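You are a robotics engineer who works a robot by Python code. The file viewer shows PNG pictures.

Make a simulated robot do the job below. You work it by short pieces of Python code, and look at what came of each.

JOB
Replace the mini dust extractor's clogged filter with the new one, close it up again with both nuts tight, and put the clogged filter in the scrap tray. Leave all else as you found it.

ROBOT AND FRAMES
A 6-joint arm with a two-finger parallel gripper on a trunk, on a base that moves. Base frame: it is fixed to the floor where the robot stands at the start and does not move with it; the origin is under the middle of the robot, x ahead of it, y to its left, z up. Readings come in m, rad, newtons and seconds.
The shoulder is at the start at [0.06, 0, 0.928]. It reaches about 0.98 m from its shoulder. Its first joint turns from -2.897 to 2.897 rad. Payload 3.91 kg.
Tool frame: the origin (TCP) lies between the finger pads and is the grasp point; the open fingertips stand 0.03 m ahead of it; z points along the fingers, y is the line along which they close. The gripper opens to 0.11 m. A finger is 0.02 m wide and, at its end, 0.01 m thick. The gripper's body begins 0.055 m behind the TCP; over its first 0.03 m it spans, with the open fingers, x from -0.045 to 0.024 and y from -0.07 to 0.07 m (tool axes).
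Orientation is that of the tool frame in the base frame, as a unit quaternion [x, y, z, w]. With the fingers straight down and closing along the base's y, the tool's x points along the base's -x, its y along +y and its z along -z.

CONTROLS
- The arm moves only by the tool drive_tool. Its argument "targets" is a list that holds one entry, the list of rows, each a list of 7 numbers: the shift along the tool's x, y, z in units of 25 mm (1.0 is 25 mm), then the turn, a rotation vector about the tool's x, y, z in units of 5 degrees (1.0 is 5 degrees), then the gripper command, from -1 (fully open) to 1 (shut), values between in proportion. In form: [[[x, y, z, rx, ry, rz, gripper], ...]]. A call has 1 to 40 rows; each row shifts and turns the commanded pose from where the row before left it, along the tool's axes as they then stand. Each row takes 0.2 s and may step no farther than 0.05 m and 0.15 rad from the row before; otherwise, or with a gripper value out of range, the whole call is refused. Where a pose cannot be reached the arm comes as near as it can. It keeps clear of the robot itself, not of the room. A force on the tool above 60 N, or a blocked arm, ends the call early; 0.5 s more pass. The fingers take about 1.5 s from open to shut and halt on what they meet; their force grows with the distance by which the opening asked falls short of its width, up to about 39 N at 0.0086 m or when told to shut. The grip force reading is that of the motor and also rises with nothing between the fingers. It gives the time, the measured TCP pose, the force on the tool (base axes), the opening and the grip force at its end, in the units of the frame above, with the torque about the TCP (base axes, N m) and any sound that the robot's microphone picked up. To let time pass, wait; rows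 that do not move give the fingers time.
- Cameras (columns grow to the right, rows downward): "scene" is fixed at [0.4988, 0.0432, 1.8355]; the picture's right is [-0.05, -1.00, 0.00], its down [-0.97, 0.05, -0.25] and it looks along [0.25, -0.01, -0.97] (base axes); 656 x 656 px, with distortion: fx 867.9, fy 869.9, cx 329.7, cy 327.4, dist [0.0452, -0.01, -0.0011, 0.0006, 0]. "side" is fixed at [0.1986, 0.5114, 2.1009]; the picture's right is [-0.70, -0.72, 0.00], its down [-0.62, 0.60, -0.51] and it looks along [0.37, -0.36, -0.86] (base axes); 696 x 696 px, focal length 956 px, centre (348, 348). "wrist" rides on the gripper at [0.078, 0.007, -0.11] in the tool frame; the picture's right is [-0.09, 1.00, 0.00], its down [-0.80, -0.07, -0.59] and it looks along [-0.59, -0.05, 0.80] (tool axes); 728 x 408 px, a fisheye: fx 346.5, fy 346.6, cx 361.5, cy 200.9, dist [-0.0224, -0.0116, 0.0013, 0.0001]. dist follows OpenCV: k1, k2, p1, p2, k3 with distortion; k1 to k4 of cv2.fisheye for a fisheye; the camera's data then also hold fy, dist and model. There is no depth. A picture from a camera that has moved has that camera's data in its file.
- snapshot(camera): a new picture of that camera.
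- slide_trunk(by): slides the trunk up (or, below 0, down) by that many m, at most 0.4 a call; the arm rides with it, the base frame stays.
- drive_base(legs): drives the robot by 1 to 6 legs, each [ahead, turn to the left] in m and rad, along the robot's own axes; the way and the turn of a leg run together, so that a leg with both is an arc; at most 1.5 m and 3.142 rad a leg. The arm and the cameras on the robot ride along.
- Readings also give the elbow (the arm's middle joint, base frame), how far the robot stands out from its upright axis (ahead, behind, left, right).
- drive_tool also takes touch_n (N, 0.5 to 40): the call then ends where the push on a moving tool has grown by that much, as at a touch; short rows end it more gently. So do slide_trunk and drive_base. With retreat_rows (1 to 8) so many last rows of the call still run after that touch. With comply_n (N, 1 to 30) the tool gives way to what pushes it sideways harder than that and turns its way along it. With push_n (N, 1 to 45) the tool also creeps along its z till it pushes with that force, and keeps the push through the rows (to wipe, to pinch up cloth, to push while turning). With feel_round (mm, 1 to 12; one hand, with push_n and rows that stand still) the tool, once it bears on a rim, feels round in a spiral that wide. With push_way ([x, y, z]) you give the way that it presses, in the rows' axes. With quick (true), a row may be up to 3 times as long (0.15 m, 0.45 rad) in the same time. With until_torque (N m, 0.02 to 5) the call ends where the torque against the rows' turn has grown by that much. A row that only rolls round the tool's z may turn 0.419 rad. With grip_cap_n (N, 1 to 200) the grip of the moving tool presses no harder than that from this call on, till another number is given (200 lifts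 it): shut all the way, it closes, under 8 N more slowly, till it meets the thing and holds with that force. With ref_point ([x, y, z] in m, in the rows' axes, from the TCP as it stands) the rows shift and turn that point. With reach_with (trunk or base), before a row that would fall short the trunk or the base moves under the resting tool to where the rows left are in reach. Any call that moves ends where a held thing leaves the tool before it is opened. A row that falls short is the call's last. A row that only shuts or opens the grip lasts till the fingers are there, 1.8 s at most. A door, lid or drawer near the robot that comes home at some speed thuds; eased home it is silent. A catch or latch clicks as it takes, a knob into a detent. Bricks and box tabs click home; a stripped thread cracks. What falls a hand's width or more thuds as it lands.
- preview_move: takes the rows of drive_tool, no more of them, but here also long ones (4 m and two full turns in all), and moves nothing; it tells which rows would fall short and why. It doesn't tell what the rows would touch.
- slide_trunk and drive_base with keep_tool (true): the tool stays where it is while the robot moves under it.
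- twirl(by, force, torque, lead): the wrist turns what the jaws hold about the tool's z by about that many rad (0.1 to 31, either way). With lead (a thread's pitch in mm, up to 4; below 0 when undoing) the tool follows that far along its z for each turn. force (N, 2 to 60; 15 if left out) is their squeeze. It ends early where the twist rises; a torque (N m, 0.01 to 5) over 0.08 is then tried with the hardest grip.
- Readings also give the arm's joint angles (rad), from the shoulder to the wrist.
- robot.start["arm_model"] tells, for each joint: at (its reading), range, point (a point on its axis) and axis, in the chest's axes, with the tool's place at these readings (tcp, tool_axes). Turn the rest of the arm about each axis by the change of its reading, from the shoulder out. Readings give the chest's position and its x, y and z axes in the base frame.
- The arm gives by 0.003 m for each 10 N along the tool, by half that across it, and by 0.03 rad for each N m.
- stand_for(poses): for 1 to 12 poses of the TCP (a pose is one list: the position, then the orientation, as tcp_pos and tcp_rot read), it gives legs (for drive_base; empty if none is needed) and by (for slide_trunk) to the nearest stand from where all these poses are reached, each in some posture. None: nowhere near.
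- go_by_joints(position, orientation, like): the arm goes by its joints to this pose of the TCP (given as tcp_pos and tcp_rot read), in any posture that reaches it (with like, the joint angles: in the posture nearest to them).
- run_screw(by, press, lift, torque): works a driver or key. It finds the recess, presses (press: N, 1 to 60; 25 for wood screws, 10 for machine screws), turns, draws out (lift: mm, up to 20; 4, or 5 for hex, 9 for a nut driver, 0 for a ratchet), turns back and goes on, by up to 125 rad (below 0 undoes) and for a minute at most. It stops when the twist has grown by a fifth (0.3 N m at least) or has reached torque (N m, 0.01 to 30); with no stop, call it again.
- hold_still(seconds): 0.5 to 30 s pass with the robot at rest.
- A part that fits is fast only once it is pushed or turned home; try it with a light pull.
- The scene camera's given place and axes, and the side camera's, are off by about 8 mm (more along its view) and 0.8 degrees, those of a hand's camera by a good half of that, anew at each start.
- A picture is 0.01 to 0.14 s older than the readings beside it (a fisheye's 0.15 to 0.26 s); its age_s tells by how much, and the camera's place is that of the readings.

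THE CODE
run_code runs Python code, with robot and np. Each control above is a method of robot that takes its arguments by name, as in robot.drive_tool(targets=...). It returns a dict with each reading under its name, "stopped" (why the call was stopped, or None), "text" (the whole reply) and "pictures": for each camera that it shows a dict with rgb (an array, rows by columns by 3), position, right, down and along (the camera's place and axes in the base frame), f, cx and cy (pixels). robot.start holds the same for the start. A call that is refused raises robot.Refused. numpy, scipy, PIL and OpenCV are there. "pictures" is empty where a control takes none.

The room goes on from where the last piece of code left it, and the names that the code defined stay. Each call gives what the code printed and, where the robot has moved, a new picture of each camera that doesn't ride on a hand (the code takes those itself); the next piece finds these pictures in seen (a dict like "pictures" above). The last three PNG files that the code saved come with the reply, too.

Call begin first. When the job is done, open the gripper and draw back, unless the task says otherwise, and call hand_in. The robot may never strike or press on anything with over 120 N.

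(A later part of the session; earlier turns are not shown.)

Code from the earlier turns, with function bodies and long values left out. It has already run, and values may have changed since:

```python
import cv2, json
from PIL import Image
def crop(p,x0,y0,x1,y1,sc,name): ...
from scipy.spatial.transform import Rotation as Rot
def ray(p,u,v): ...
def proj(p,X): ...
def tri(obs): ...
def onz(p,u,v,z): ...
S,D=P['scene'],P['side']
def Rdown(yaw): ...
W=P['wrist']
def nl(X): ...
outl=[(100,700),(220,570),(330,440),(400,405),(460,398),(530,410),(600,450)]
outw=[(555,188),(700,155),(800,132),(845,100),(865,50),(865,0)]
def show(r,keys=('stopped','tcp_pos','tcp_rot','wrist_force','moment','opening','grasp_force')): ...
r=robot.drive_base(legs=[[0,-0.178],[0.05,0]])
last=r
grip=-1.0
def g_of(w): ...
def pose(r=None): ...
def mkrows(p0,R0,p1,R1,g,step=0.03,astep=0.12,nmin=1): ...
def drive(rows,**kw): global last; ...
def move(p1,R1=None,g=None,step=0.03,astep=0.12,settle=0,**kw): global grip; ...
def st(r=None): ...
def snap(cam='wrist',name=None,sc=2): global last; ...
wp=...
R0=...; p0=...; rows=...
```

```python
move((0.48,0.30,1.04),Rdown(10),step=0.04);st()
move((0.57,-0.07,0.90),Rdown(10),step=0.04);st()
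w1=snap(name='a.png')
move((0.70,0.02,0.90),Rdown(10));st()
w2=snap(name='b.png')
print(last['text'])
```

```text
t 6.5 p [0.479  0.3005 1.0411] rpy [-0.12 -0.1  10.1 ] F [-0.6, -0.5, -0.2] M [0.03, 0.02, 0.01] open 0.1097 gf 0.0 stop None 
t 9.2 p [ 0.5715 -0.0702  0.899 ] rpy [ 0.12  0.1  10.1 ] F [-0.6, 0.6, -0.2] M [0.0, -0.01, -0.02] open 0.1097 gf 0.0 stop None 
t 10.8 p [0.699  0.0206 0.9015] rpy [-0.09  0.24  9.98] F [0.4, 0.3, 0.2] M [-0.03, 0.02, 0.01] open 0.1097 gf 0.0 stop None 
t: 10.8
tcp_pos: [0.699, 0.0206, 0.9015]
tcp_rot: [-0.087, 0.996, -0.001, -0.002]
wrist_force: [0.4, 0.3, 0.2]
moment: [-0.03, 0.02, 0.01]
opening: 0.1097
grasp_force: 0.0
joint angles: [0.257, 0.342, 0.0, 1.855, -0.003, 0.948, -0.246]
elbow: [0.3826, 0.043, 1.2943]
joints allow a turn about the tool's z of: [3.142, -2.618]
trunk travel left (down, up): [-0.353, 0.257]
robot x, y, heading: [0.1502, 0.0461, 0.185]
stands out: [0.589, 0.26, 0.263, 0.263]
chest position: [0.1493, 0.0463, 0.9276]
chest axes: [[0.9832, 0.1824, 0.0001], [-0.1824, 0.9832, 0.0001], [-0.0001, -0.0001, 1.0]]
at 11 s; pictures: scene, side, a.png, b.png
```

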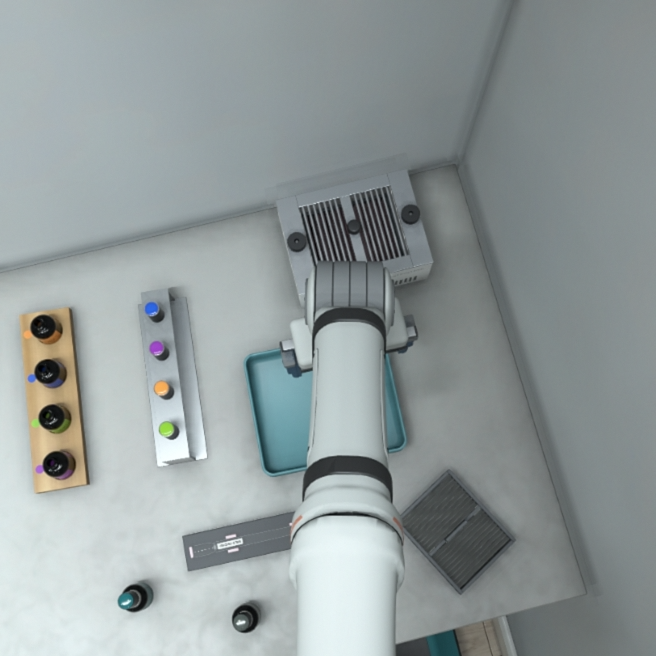

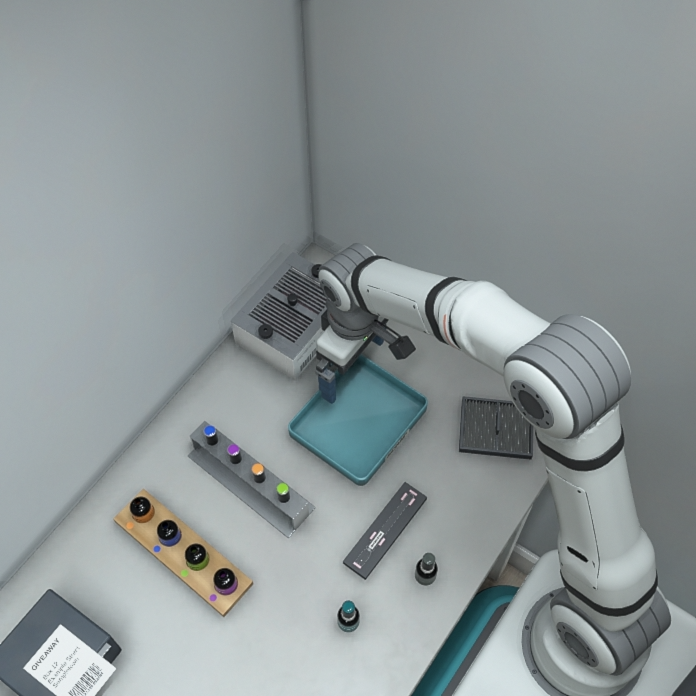

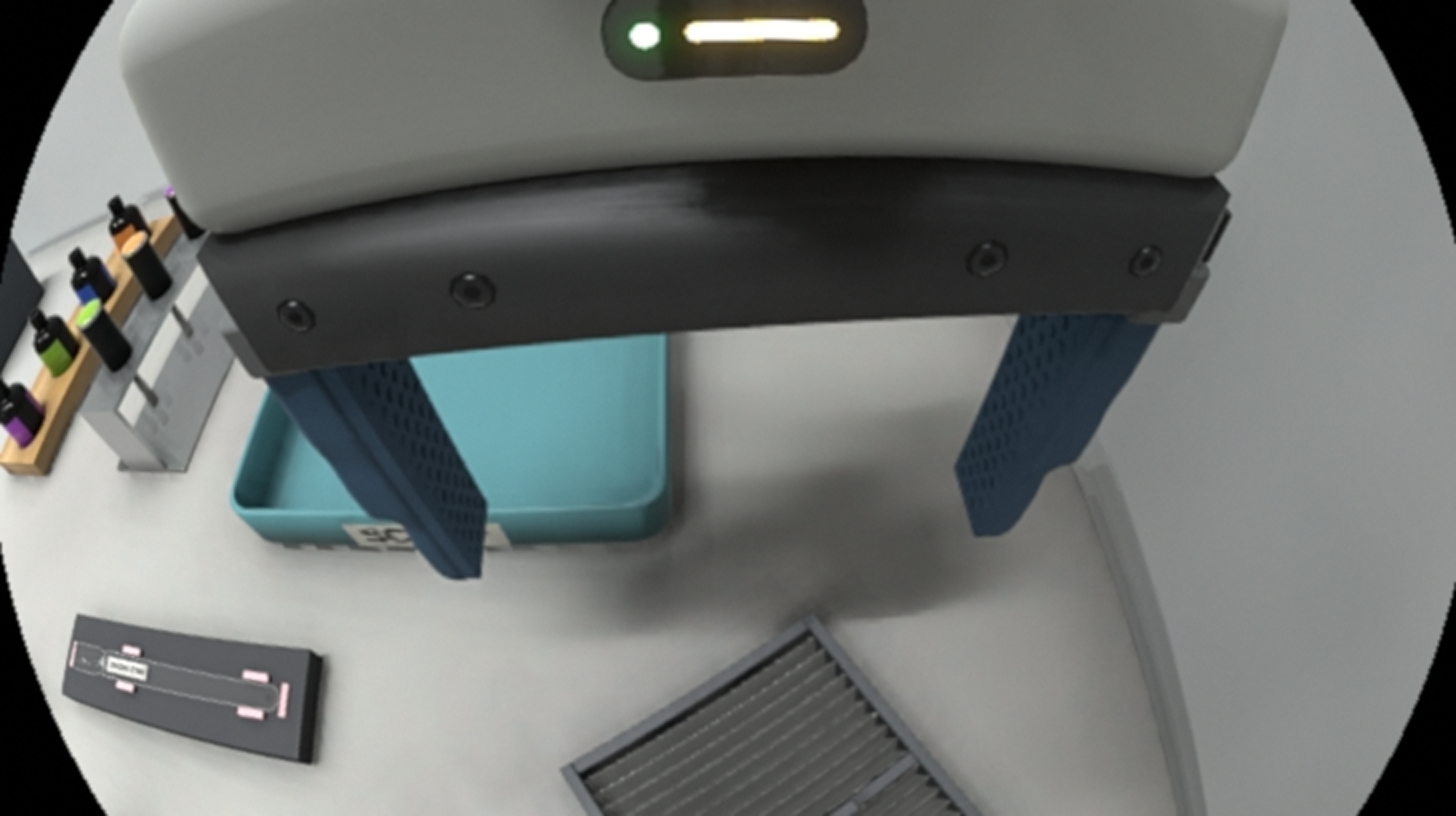

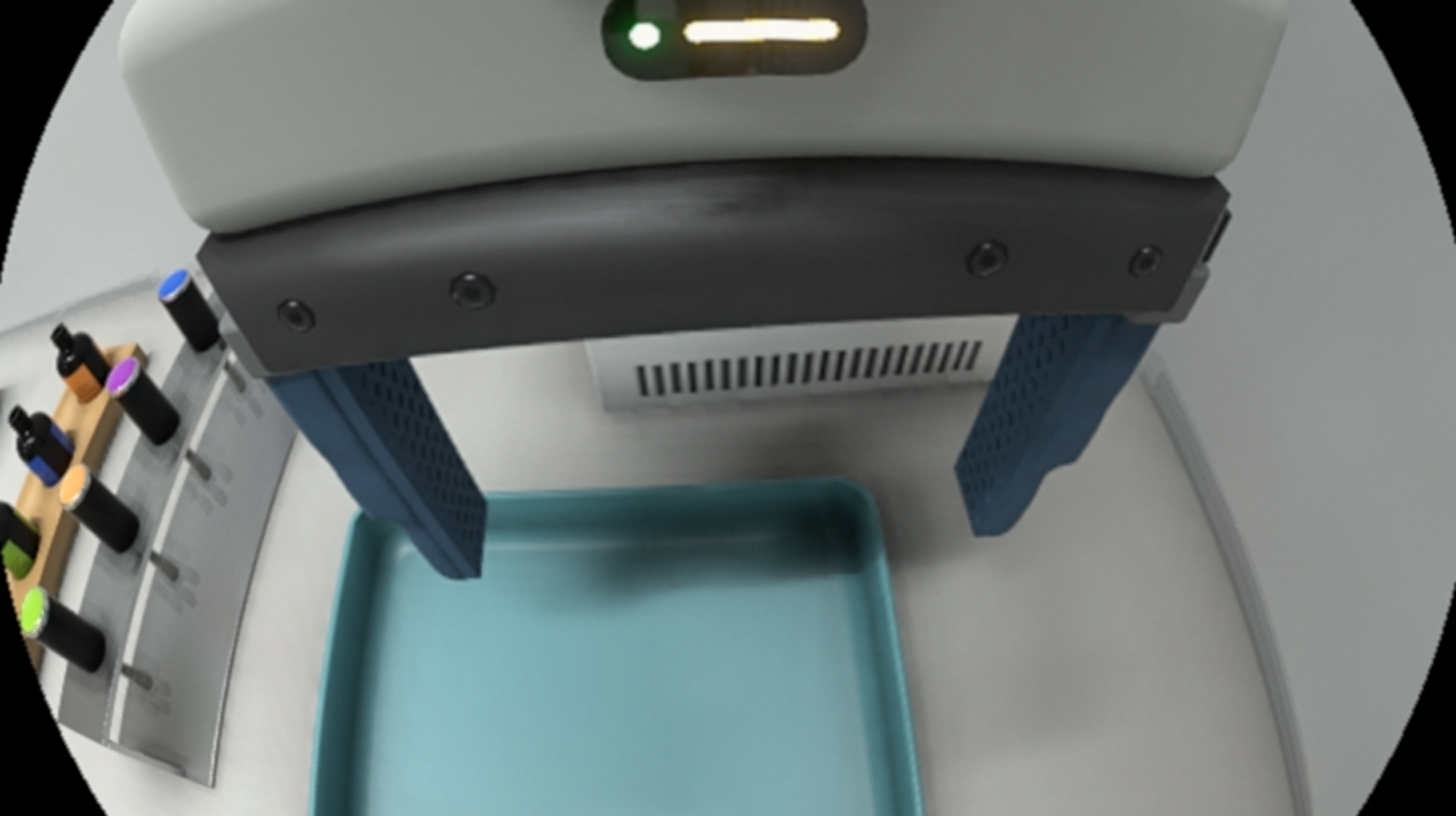

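```python
move((0.78,0.0,0.93),Rdown(12));
move((0.83,-0.015,0.93),Rdown(12),settle=2);st()
w3=snap(name='a.png')
move((0.85,0.06,0.90),Rdown(12),settle=2);st()
w4=snap(name='b.png')
move((0.87,-0.05,0.90),Rdown(12),settle=2);st()
w5=snap(name='c.png')
```

```text
t 12.7 p [ 0.8314 -0.0145  0.9302] rpy [-0.13 -0.1  12.06] F [-0.3, -0.7, 0.3] M [-0.04, 0.0, -0.01] open 0.1097 gf 0.2 stop None 
t 13.7 p [0.8476 0.056  0.8995] rpy [-0.24 -0.09 11.93] F [0.4, -9.1, 4.6] M [-0.37, -0.01, -0.01] open 0.1097 gf 0.2 stop None 
t 15.0 p [ 0.8717 -0.042   0.9   ] rpy [ 0.1  -0.13 12.06] F [-2.4, 5.5, 3.2] M [-0.25, -0.07, -0.02] open 0.1097 gf 0.0 stop None
at 15 s; pictures: scene, side, a.png, b.png, c.png
```

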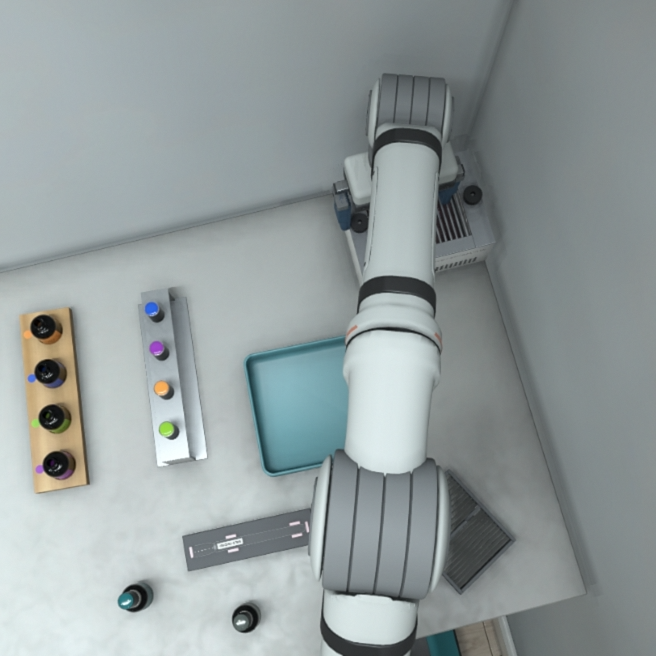

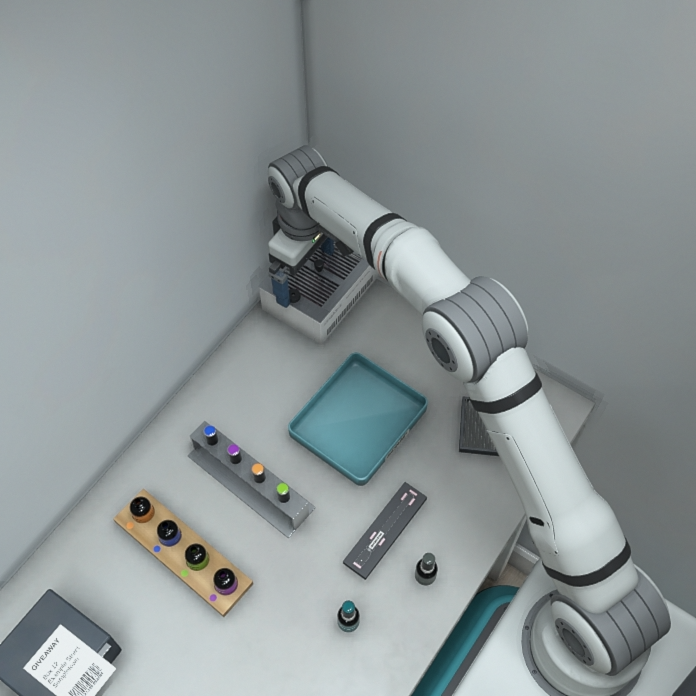

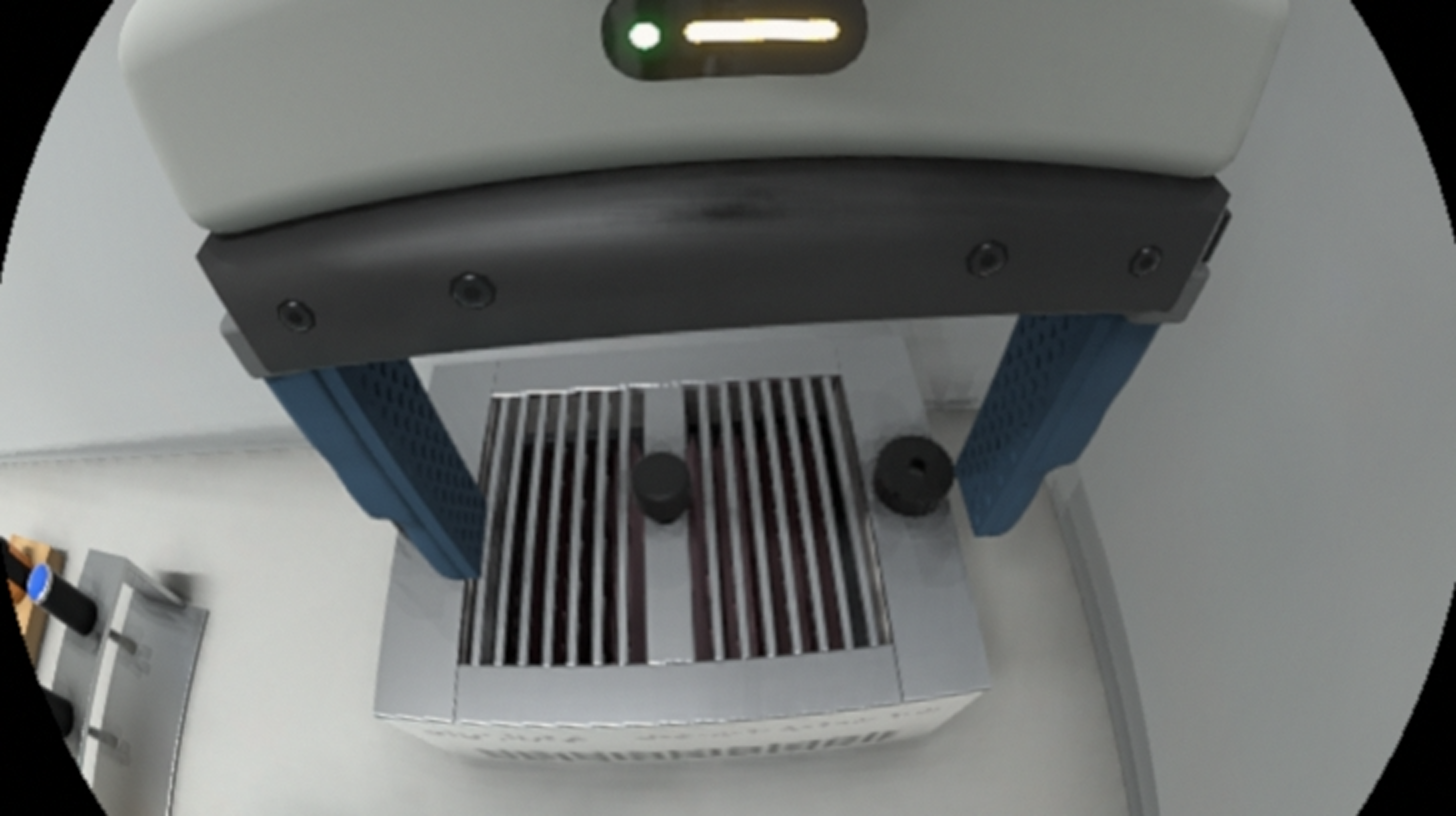

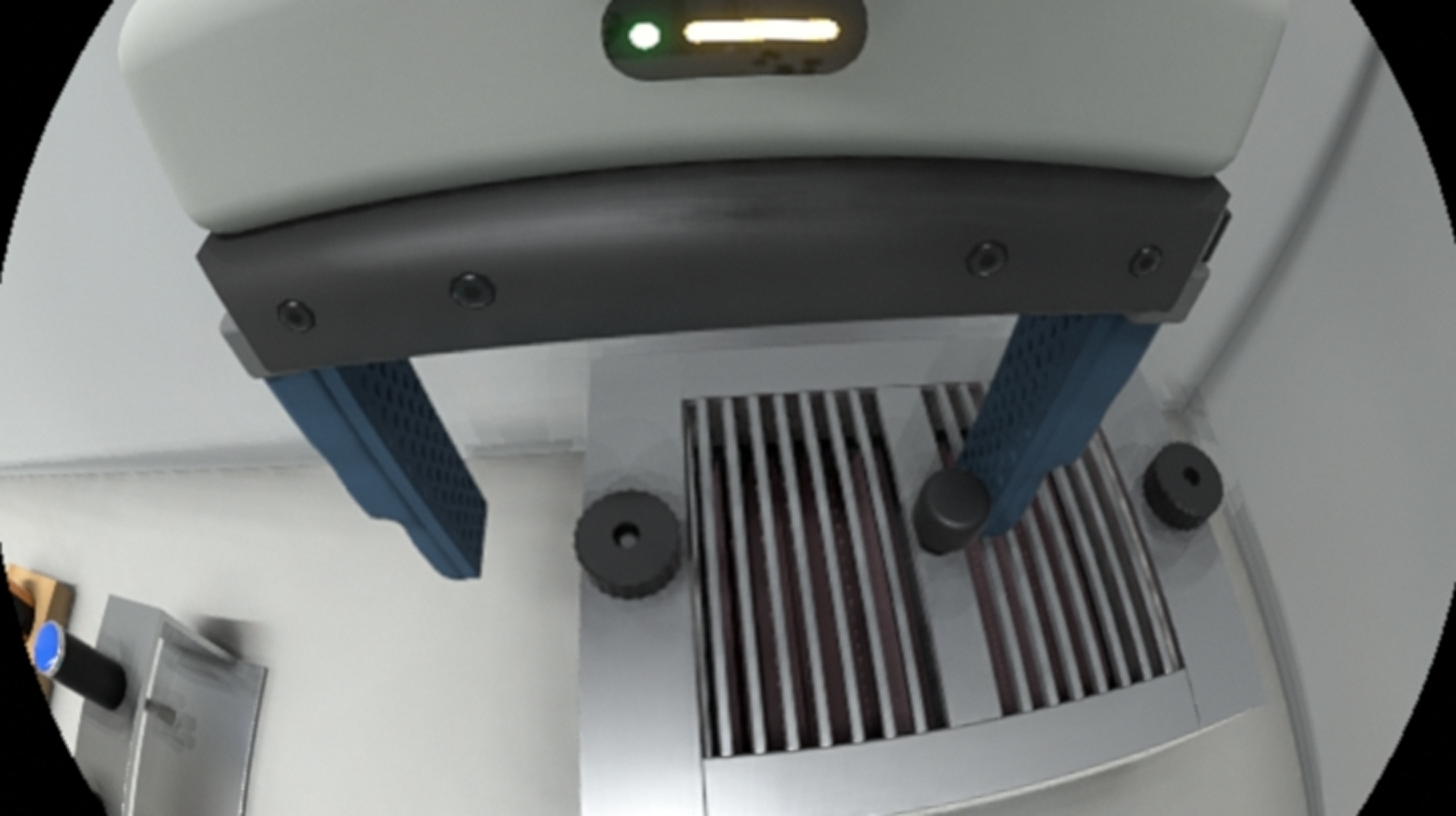

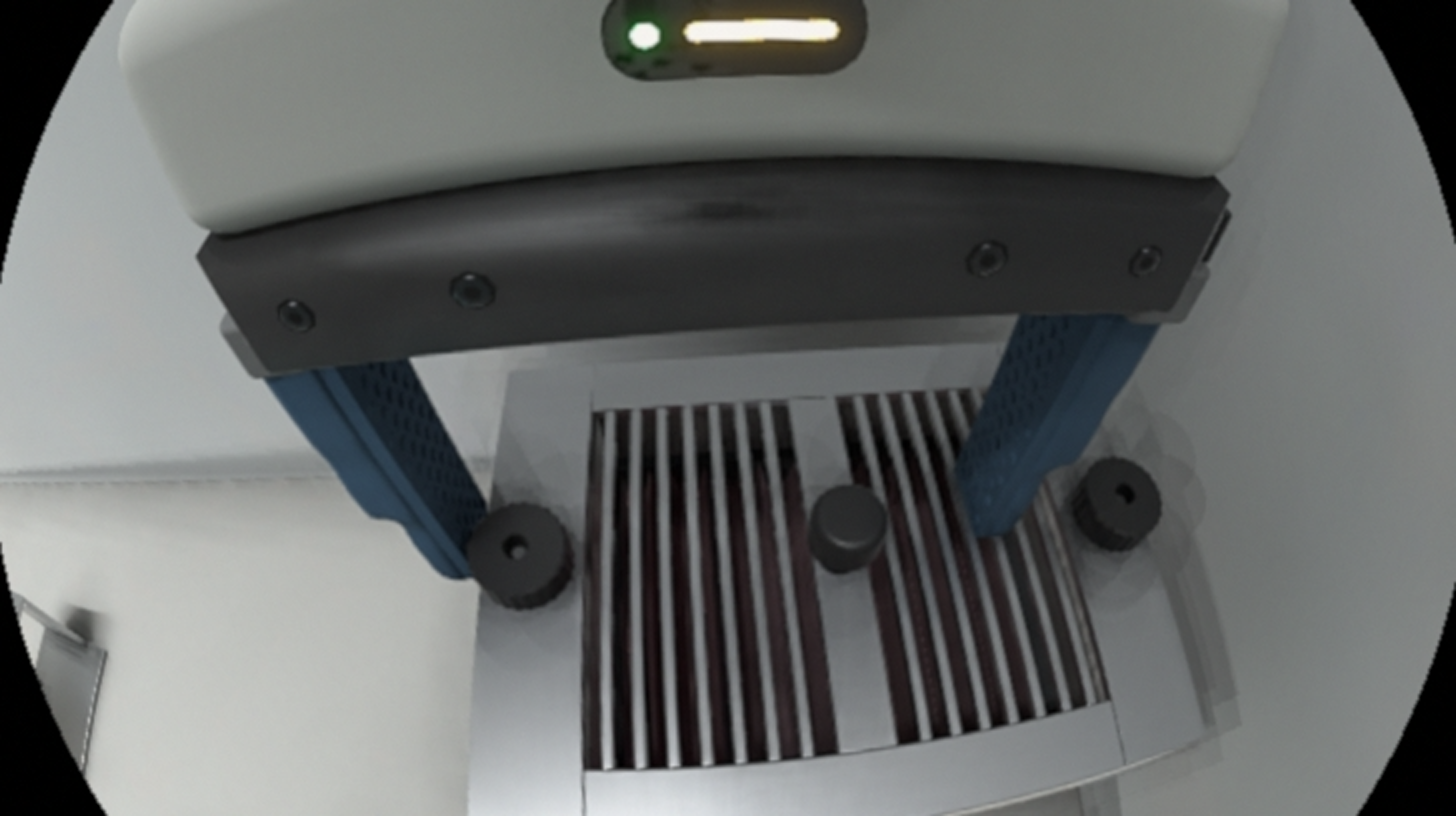

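```python
p,R=pose()
move(p+[0,0.008,0.0],step=0.004,settle=2);st()
p,R=pose()
move(p+[0,0,0.05],step=0.01,settle=2);st()
w6=snap(name='a.png')
move((0.83,-0.04,0.95),Rdown(12),settle=2);st()
w7=snap(name='b.png')
move((0.66,0.15,1.0),Rdown(12),settle=2);st()
```

```text
t 15.9 p [ 0.8709 -0.038   0.8995] rpy [ 0.23 -0.02 12.06] F [-0.7, -0.4, 0.8] M [-0.11, -0.04, 0.02] open 0.1097 gf 0.0 stop None 
t 17.6 p [ 0.8722 -0.0382  0.9486] rpy [ 0.44 -0.16 12.17] F [-0.9, -0.2, -0.8] M [0.02, 0.0, 0.0] open 0.1097 gf 0.0 stop None 
t 18.9 p [ 0.8301 -0.0394  0.9483] rpy [ 0.02  0.23 12.06] F [0.5, 0.2, 0.0] M [0.01, -0.01, 0.03] open 0.1097 gf 0.0 stop None 
t 21.4 p [0.6591 0.1466 1.0008] rpy [-0.14 -0.22 11.93] F [0.5, -0.5, -0.1] M [0.03, 0.01, -0.02] open 0.1097 gf 0.0 stop None
at 21 s; pictures: scene, side, a.png, b.png
```

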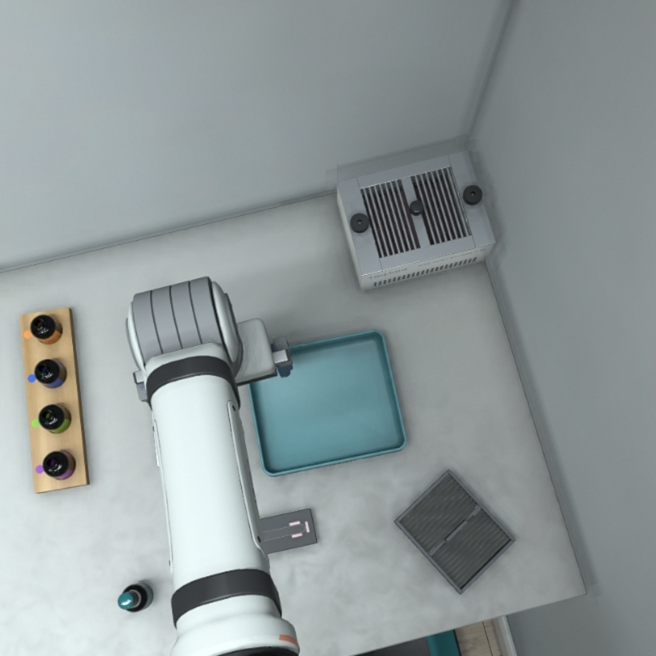

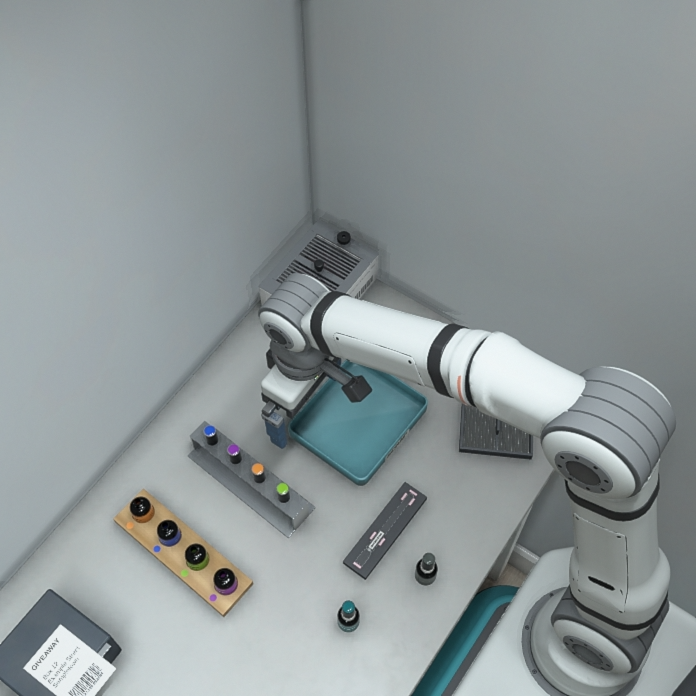

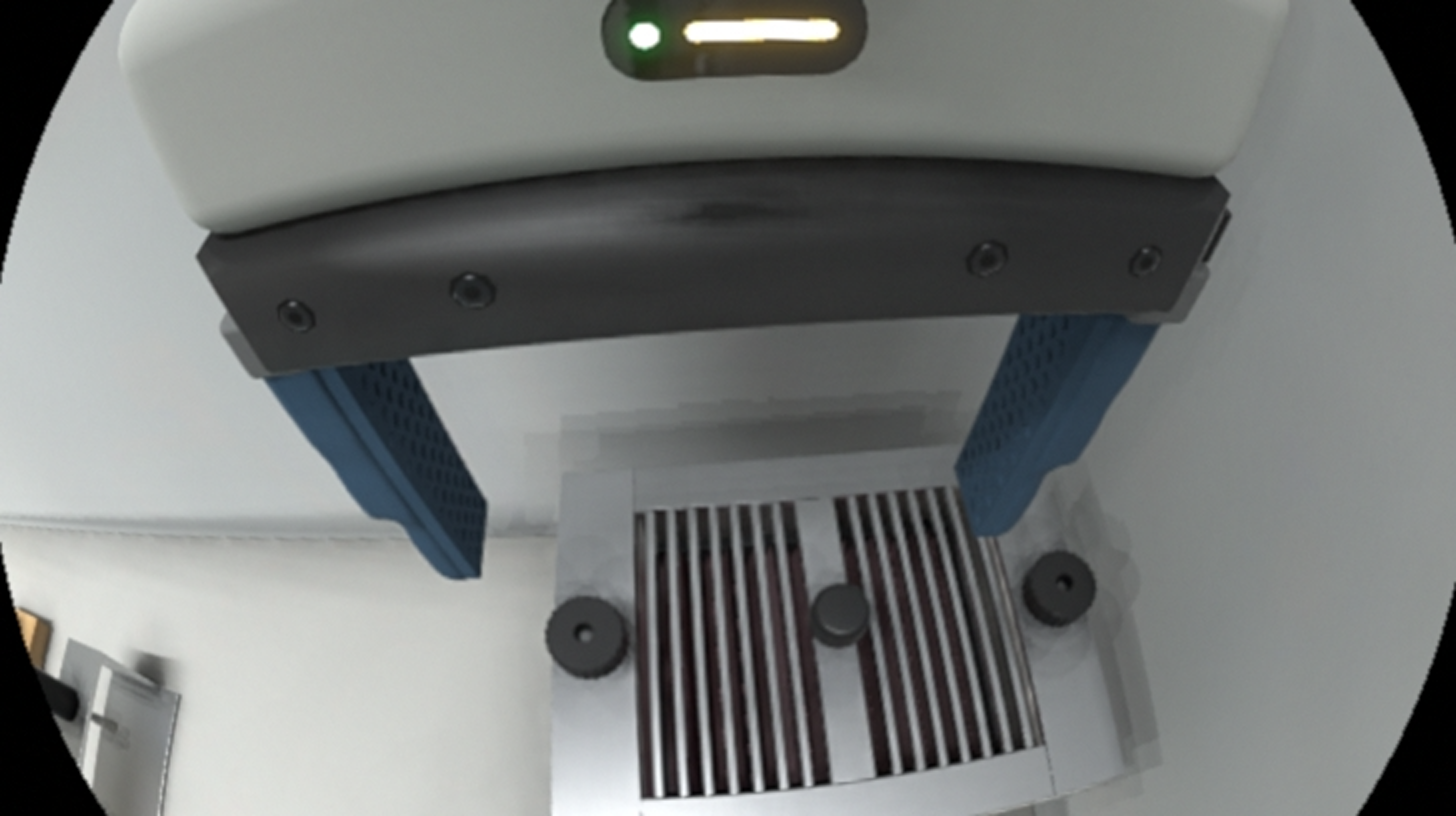

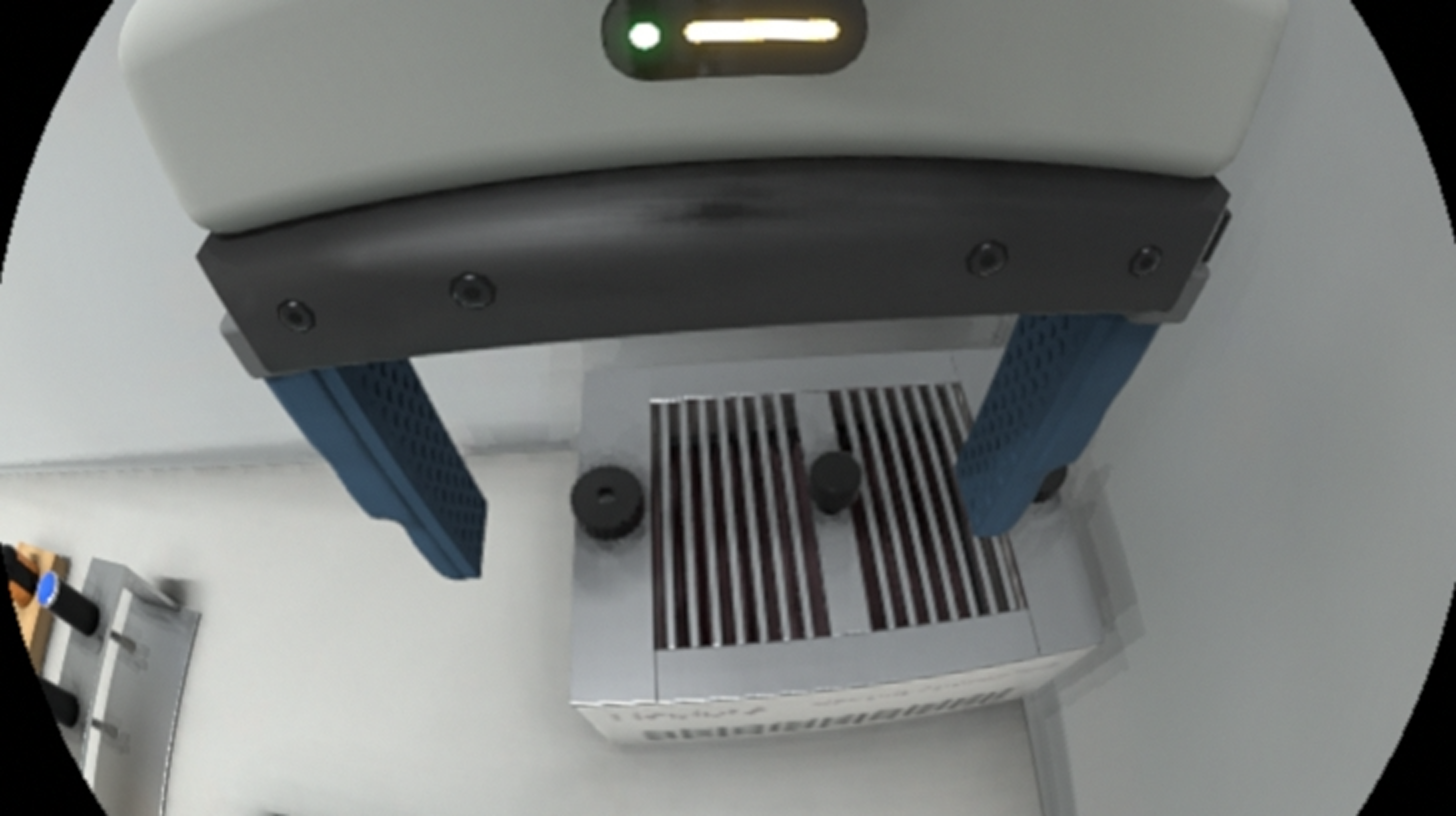

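```python
def uv(U,V,sc=2): return 727-((U+0.5)/sc-0.5),407-((V+0.5)/sc-0.5)
def triw(*obs): return tri([(p,*uv(U,V)) for p,U,V in obs])
print('nutL top',triw((w6,584,632),(w7,605,492),(w5,514,545)))
print('nutR top',triw((w6,1064,582),(w5,1125,492)))
print('knob top',triw((w6,843,611),(w7,835,472),(w5,850,515)))
print('grill BL',triw((w6,635,513),(w7,650,402),(w5,593,411)))
print('grill FL',triw((w6,640,799),(w7,655,650),(w5,584,770)))
print('grill FR',triw((w6,1045,746),(w7,1028,609),(w5,1111,701)))
print('bar F L',triw((w6,832,783),(w7,831,636),(w5,838,752)))
print('blue top',triw((w3,40,582),(w4,48,648),(w7,46,590),(w2,175,283)))
print('stand corner',triw((w3,208,610),(w4,267,668),(w7,200,613),(w6,181,694),(w5,105,650)))
print('filter corner',triw((w1,812,617),), ) if 0 else None
S2=seen['scene'];D2=seen['side']
crop(S2,310,125,510,305,5,'a.png')
crop(D2,240,195,410,355,6,'b.png')
```

```text
nutL top (array([ 0.8472, -0.0007,  0.8823]), [0.0008, 0.0007, 0.0003])
nutR top (array([ 0.872 , -0.1324,  0.8865]), [0.0003, 0.0003])
knob top (array([ 0.8594, -0.0674,  0.8881]), [0.0009, 0.0012, 0.0008])
grill BL (array([ 0.8917, -0.0047,  0.8692]), [0.0006, 0.001, 0.0008])
grill FL (array([ 0.8063, -0.0207,  0.8649]), [0.0005, 0.0004, 0.0003])
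grill FR (array([ 0.8277, -0.1318,  0.8687]), [0.0003, 0.0006, 0.0007])
bar F L (array([ 0.8171, -0.0712,  0.8636]), [0.0006, 0.0006, 0.0005])
blue top (array([0.7553, 0.235 , 0.8838]), [0.0014, 0.0004, 0.0016, 0.0007])
stand corner (array([0.7894, 0.2161, 0.7993]), [0.0009, 0.0014, 0.0012, 0.0012, 0.0009])
at 21 s; pictures: a.png, b.png
```

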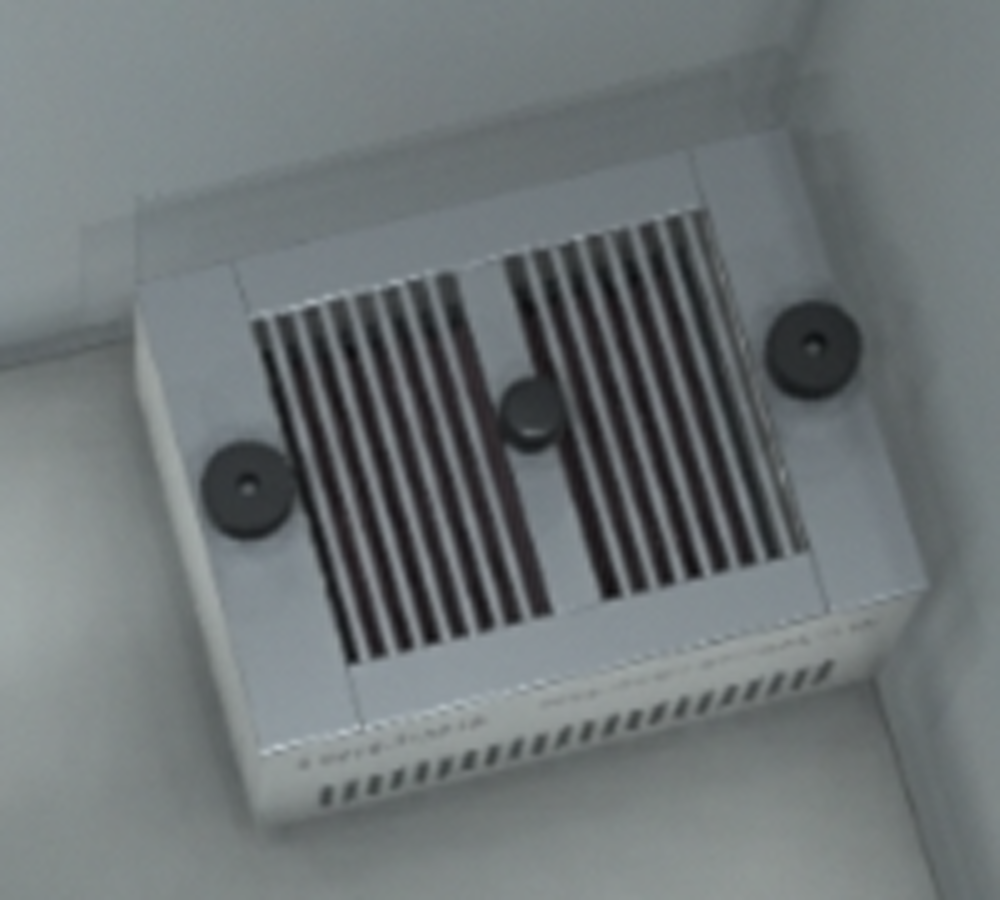

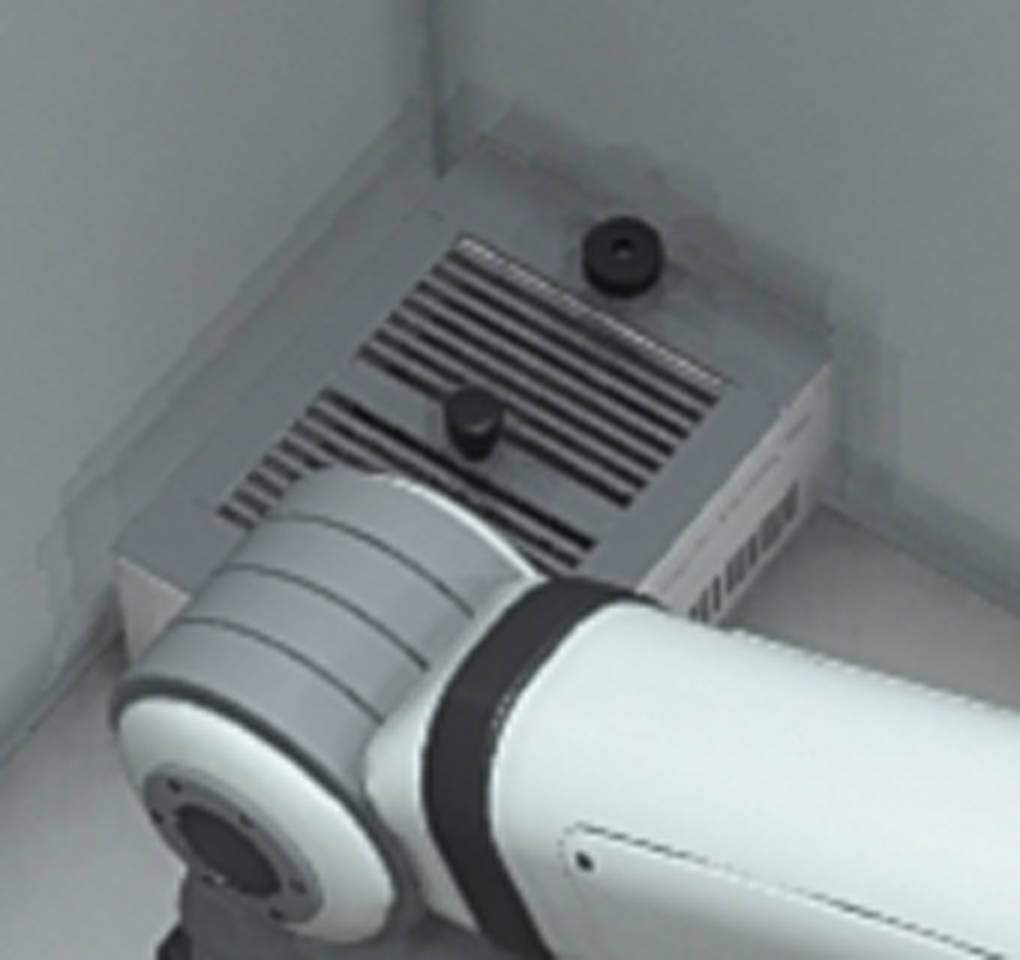

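```python
print(onz(S,300,527,0.81),onz(S,230,543,0.81),onz(S,243,619,0.88))
def snapT():
    r=robot.snapshot(camera='wrist')
    p=r['pictures']['wrist']
    return p,r
move((0.55,0.05,0.97),Rdown(10),settle=2);st()
move((0.53,0.06,0.92),Rdown(10),settle=2);st()
p,r=snapT()
print(r.keys()); print({k:v for k,v in p.items() if k!='rgb'})
pp,RR=pose()
print(RR.inv().apply(p['position']-pp),[RR.inv().apply(p[k]) for k in('right','down','along')])
Image.fromarray(cv2.resize(np.ascontiguousarray(p['rgb'][::-1,::-1]),None,fx=2,fy=2,interpolation=cv2.INTER_CUBIC)).save('a.png')
```

```text
[0.5279 0.0759 0.81  ] [0.5145 0.1567 0.81  ] [0.4363 0.137  0.88  ]
t 22.9 p [0.5508 0.0534 0.97  ] rpy [0.24 0.09 9.87] F [0.0, -0.4, -0.3] M [0.0, 0.01, 0.03] open 0.1097 gf 0.0 stop None 
t 24.0 p [0.5332 0.0578 0.9205] rpy [ 0.01  0.11 10.1 ] F [0.6, -0.1, 0.2] M [0.0, 0.02, 0.0] open 0.1097 gf 0.1 stop None 
dict_keys(['stopped', 'text', 'taken', 'pictures'])
{'position': array([0.4533, 0.0505, 1.0284]), 'right': array([-0.0907,  0.9959,  0.0007]), 'down': array([0.8011, 0.0725, 0.5942]), 'along': array([ 0.5916,  0.0544, -0.8043]), 'f': 346.5, 'cx': 361.5, 'cy': 200.9, 'fy': 346.6, 'dist': array([-0.0224, -0.0116,  0.0013,  0.0001]), 'model': 'fisheye', 'age_s': 0.22}
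[ 0.0802  0.0068 -0.1077] [array([-0.0853,  0.9964, -0.0007]), array([-0.8002, -0.069 , -0.5958]), array([-0.5936, -0.0503,  0.8031])]
at 24 s; pictures: scene, side, a.png
```

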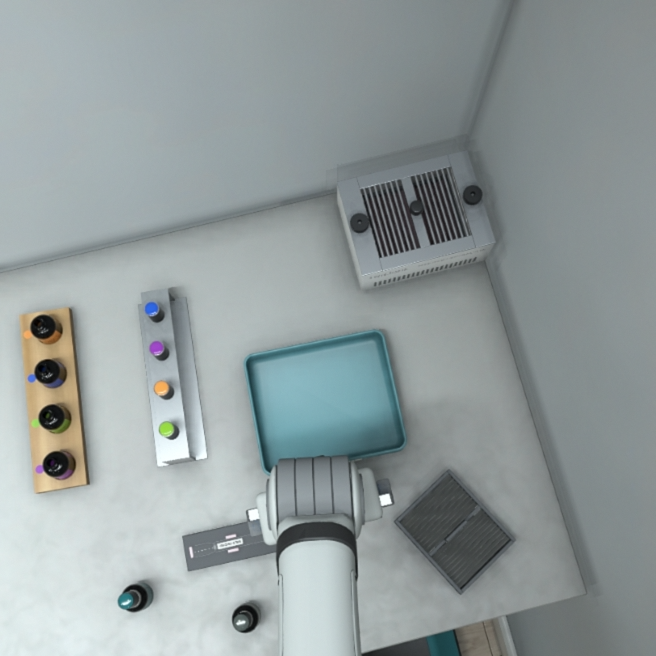

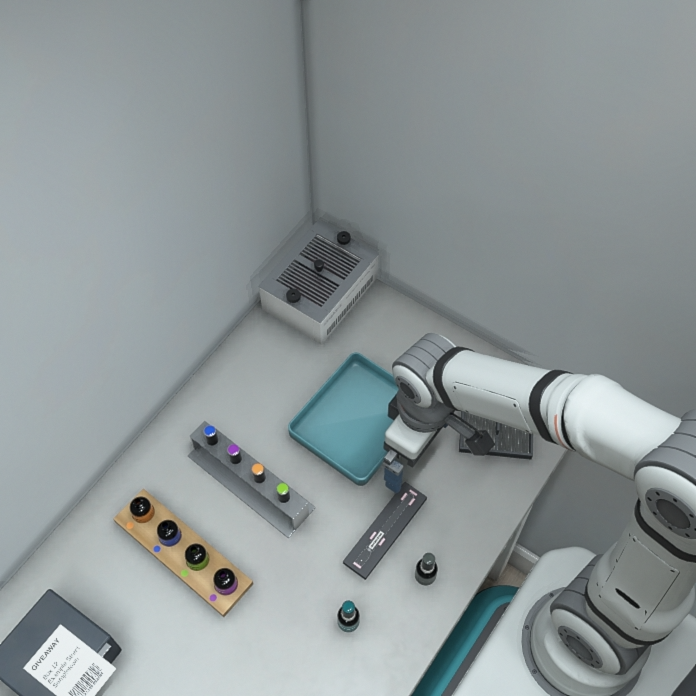

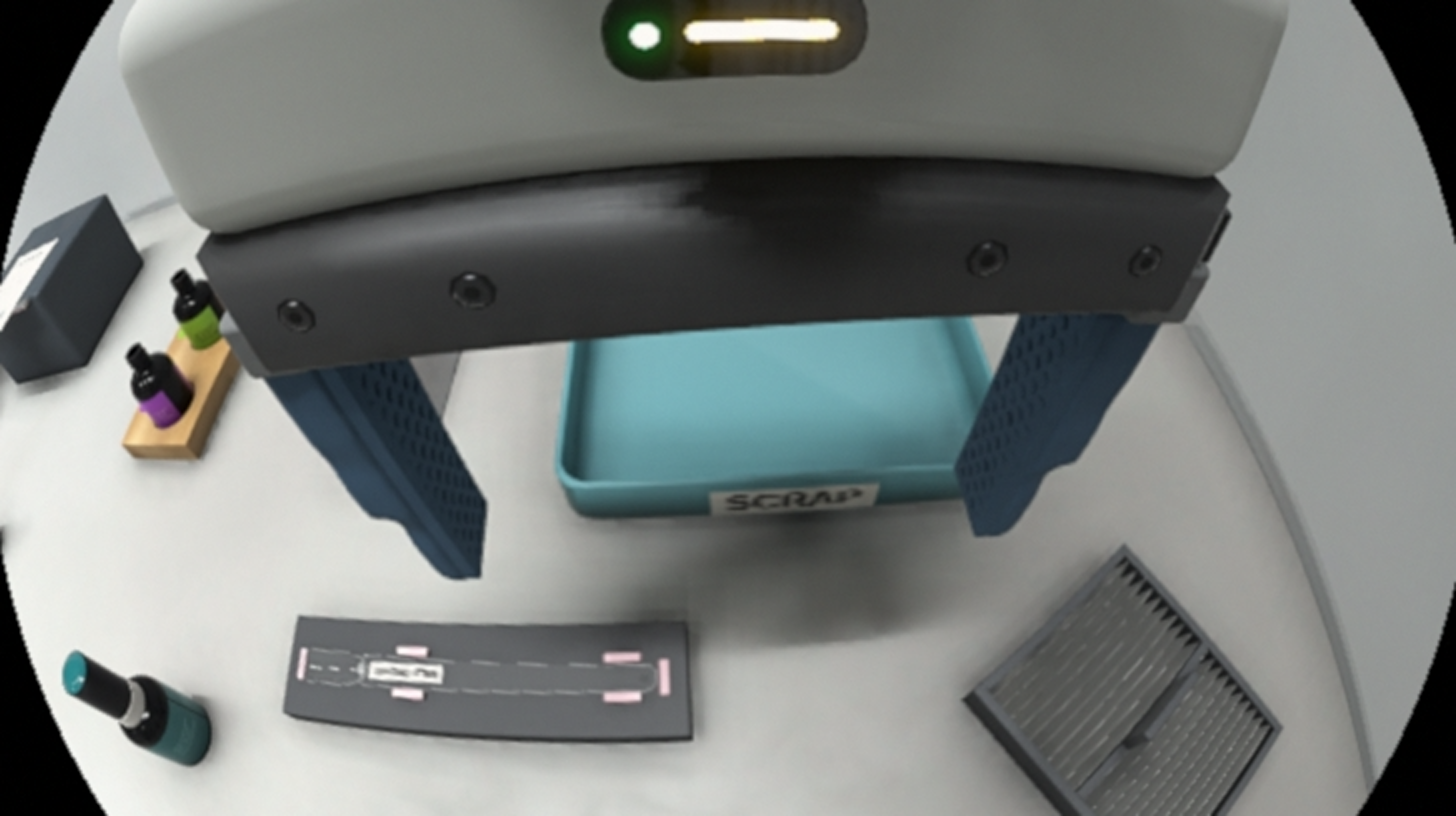

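```python
for i in range(3):
    last=robot.hold_still(seconds=0.5);st()
    p,r=snapT();pp,RR=pose()
    print(p['position'],RR.inv().apply(p['position']-pp),p['along'])
print(r['text'])
cal=[]
views=[((0.53,0.06,0.92),10),((0.52,0.07,0.92),50),((0.52,0.08,0.92),90),((0.53,0.06,0.92),125),((0.52,0.07,0.96),80),((0.50,0.10,0.96),20),((0.52,0.07,0.93),-35),((0.53,0.08,0.92),-80),((0.53,0.08,0.93),-115),((0.52,0.10,0.97),-60),((0.52,0.04,0.92),0)]
for pos,y in views:
    move(pos,Rdown(y),settle=3)
    if last['stopped']: break
    p,r=snapT();pp,RR=pose()
    cal.append((p,pp,RR))
    print(y,pp,RR.inv().apply(p['position']-pp),last['wrist_force'])
ims=[c[0]['rgb'][::-1,::-1] for c in cal]+[np.zeros_like(cal[0][0]['rgb'])]
Image.fromarray(np.vstack([np.hstack(ims[i*3:i*3+3]) for i in range(4)])).save('a.png')
```

```text
t 24.5 p [0.533  0.0577 0.9209] rpy [ 0.01  0.11 10.1 ] F [-0.5, 0.2, -1.4] M [0.0, 0.01, -0.01] open 0.1097 gf 0.1 stop None 
[0.453  0.0504 1.0287] [ 0.0803  0.0069 -0.1076] [ 0.5922  0.0544 -0.8039]
t 25.0 p [0.533  0.0577 0.9209] rpy [ 0.   0.  10.1] F [0.1, 0.5, 0.4] M [-0.01, 0.0, 0.0] open 0.1097 gf 0.1 stop None 
[0.4531 0.0504 1.0287] [ 0.0799  0.0068 -0.1078] [ 0.5923  0.0544 -0.8038]
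t 25.5 p [0.533  0.0577 0.9209] rpy [ 0.01  0.11 10.1 ] F [-0.9, 0.5, 0.5] M [0.01, 0.0, 0.02] open 0.1097 gf 0.2 stop None 
[0.4531 0.0504 1.0287] [ 0.0802  0.0068 -0.1076] [ 0.5922  0.0544 -0.8039]
taken
10 [0.5276 0.0609 0.919 ] [ 0.0783  0.0061 -0.1095] [-0.1, 0.2, -0.1]
50 [0.5189 0.0699 0.9219] [ 0.0774  0.0069 -0.1082] [-0.5, 0.3, 0.3]
90 [0.5203 0.0808 0.9186] [ 0.0794  0.0059 -0.1095] [-0.9, -0.7, -0.3]
125 [0.5292 0.0577 0.92  ] [ 0.0777  0.0065 -0.1084] [-1.1, 0.4, 0.2]
80 [0.5202 0.0718 0.9598] [ 0.0786  0.0075 -0.1096] [0.0, -0.5, 0.5]
20 [0.4987 0.0996 0.9607] [ 0.0773  0.0058 -0.1072] [-0.3, 0.0, -0.8]
-35 [0.5208 0.0701 0.9295] [ 0.0778  0.0086 -0.1091] [-0.2, -0.8, 0.2]
-80 [0.5298 0.0815 0.9208] [ 0.0764  0.0074 -0.1097] [-0.5, 0.4, 0.2]
-115 [0.5306 0.0798 0.9297] [ 0.079   0.007  -0.1094] [0.8, 0.4, 0.0]
-60 [0.5209 0.0997 0.9696] [ 0.0767  0.0073 -0.109 ] [-0.7, -0.6, -0.2]
0 [0.5199 0.0398 0.9193] [ 0.0765  0.0071 -0.1097] [-0.2, 0.6, 0.7]
at 48 s; pictures: scene, side
```

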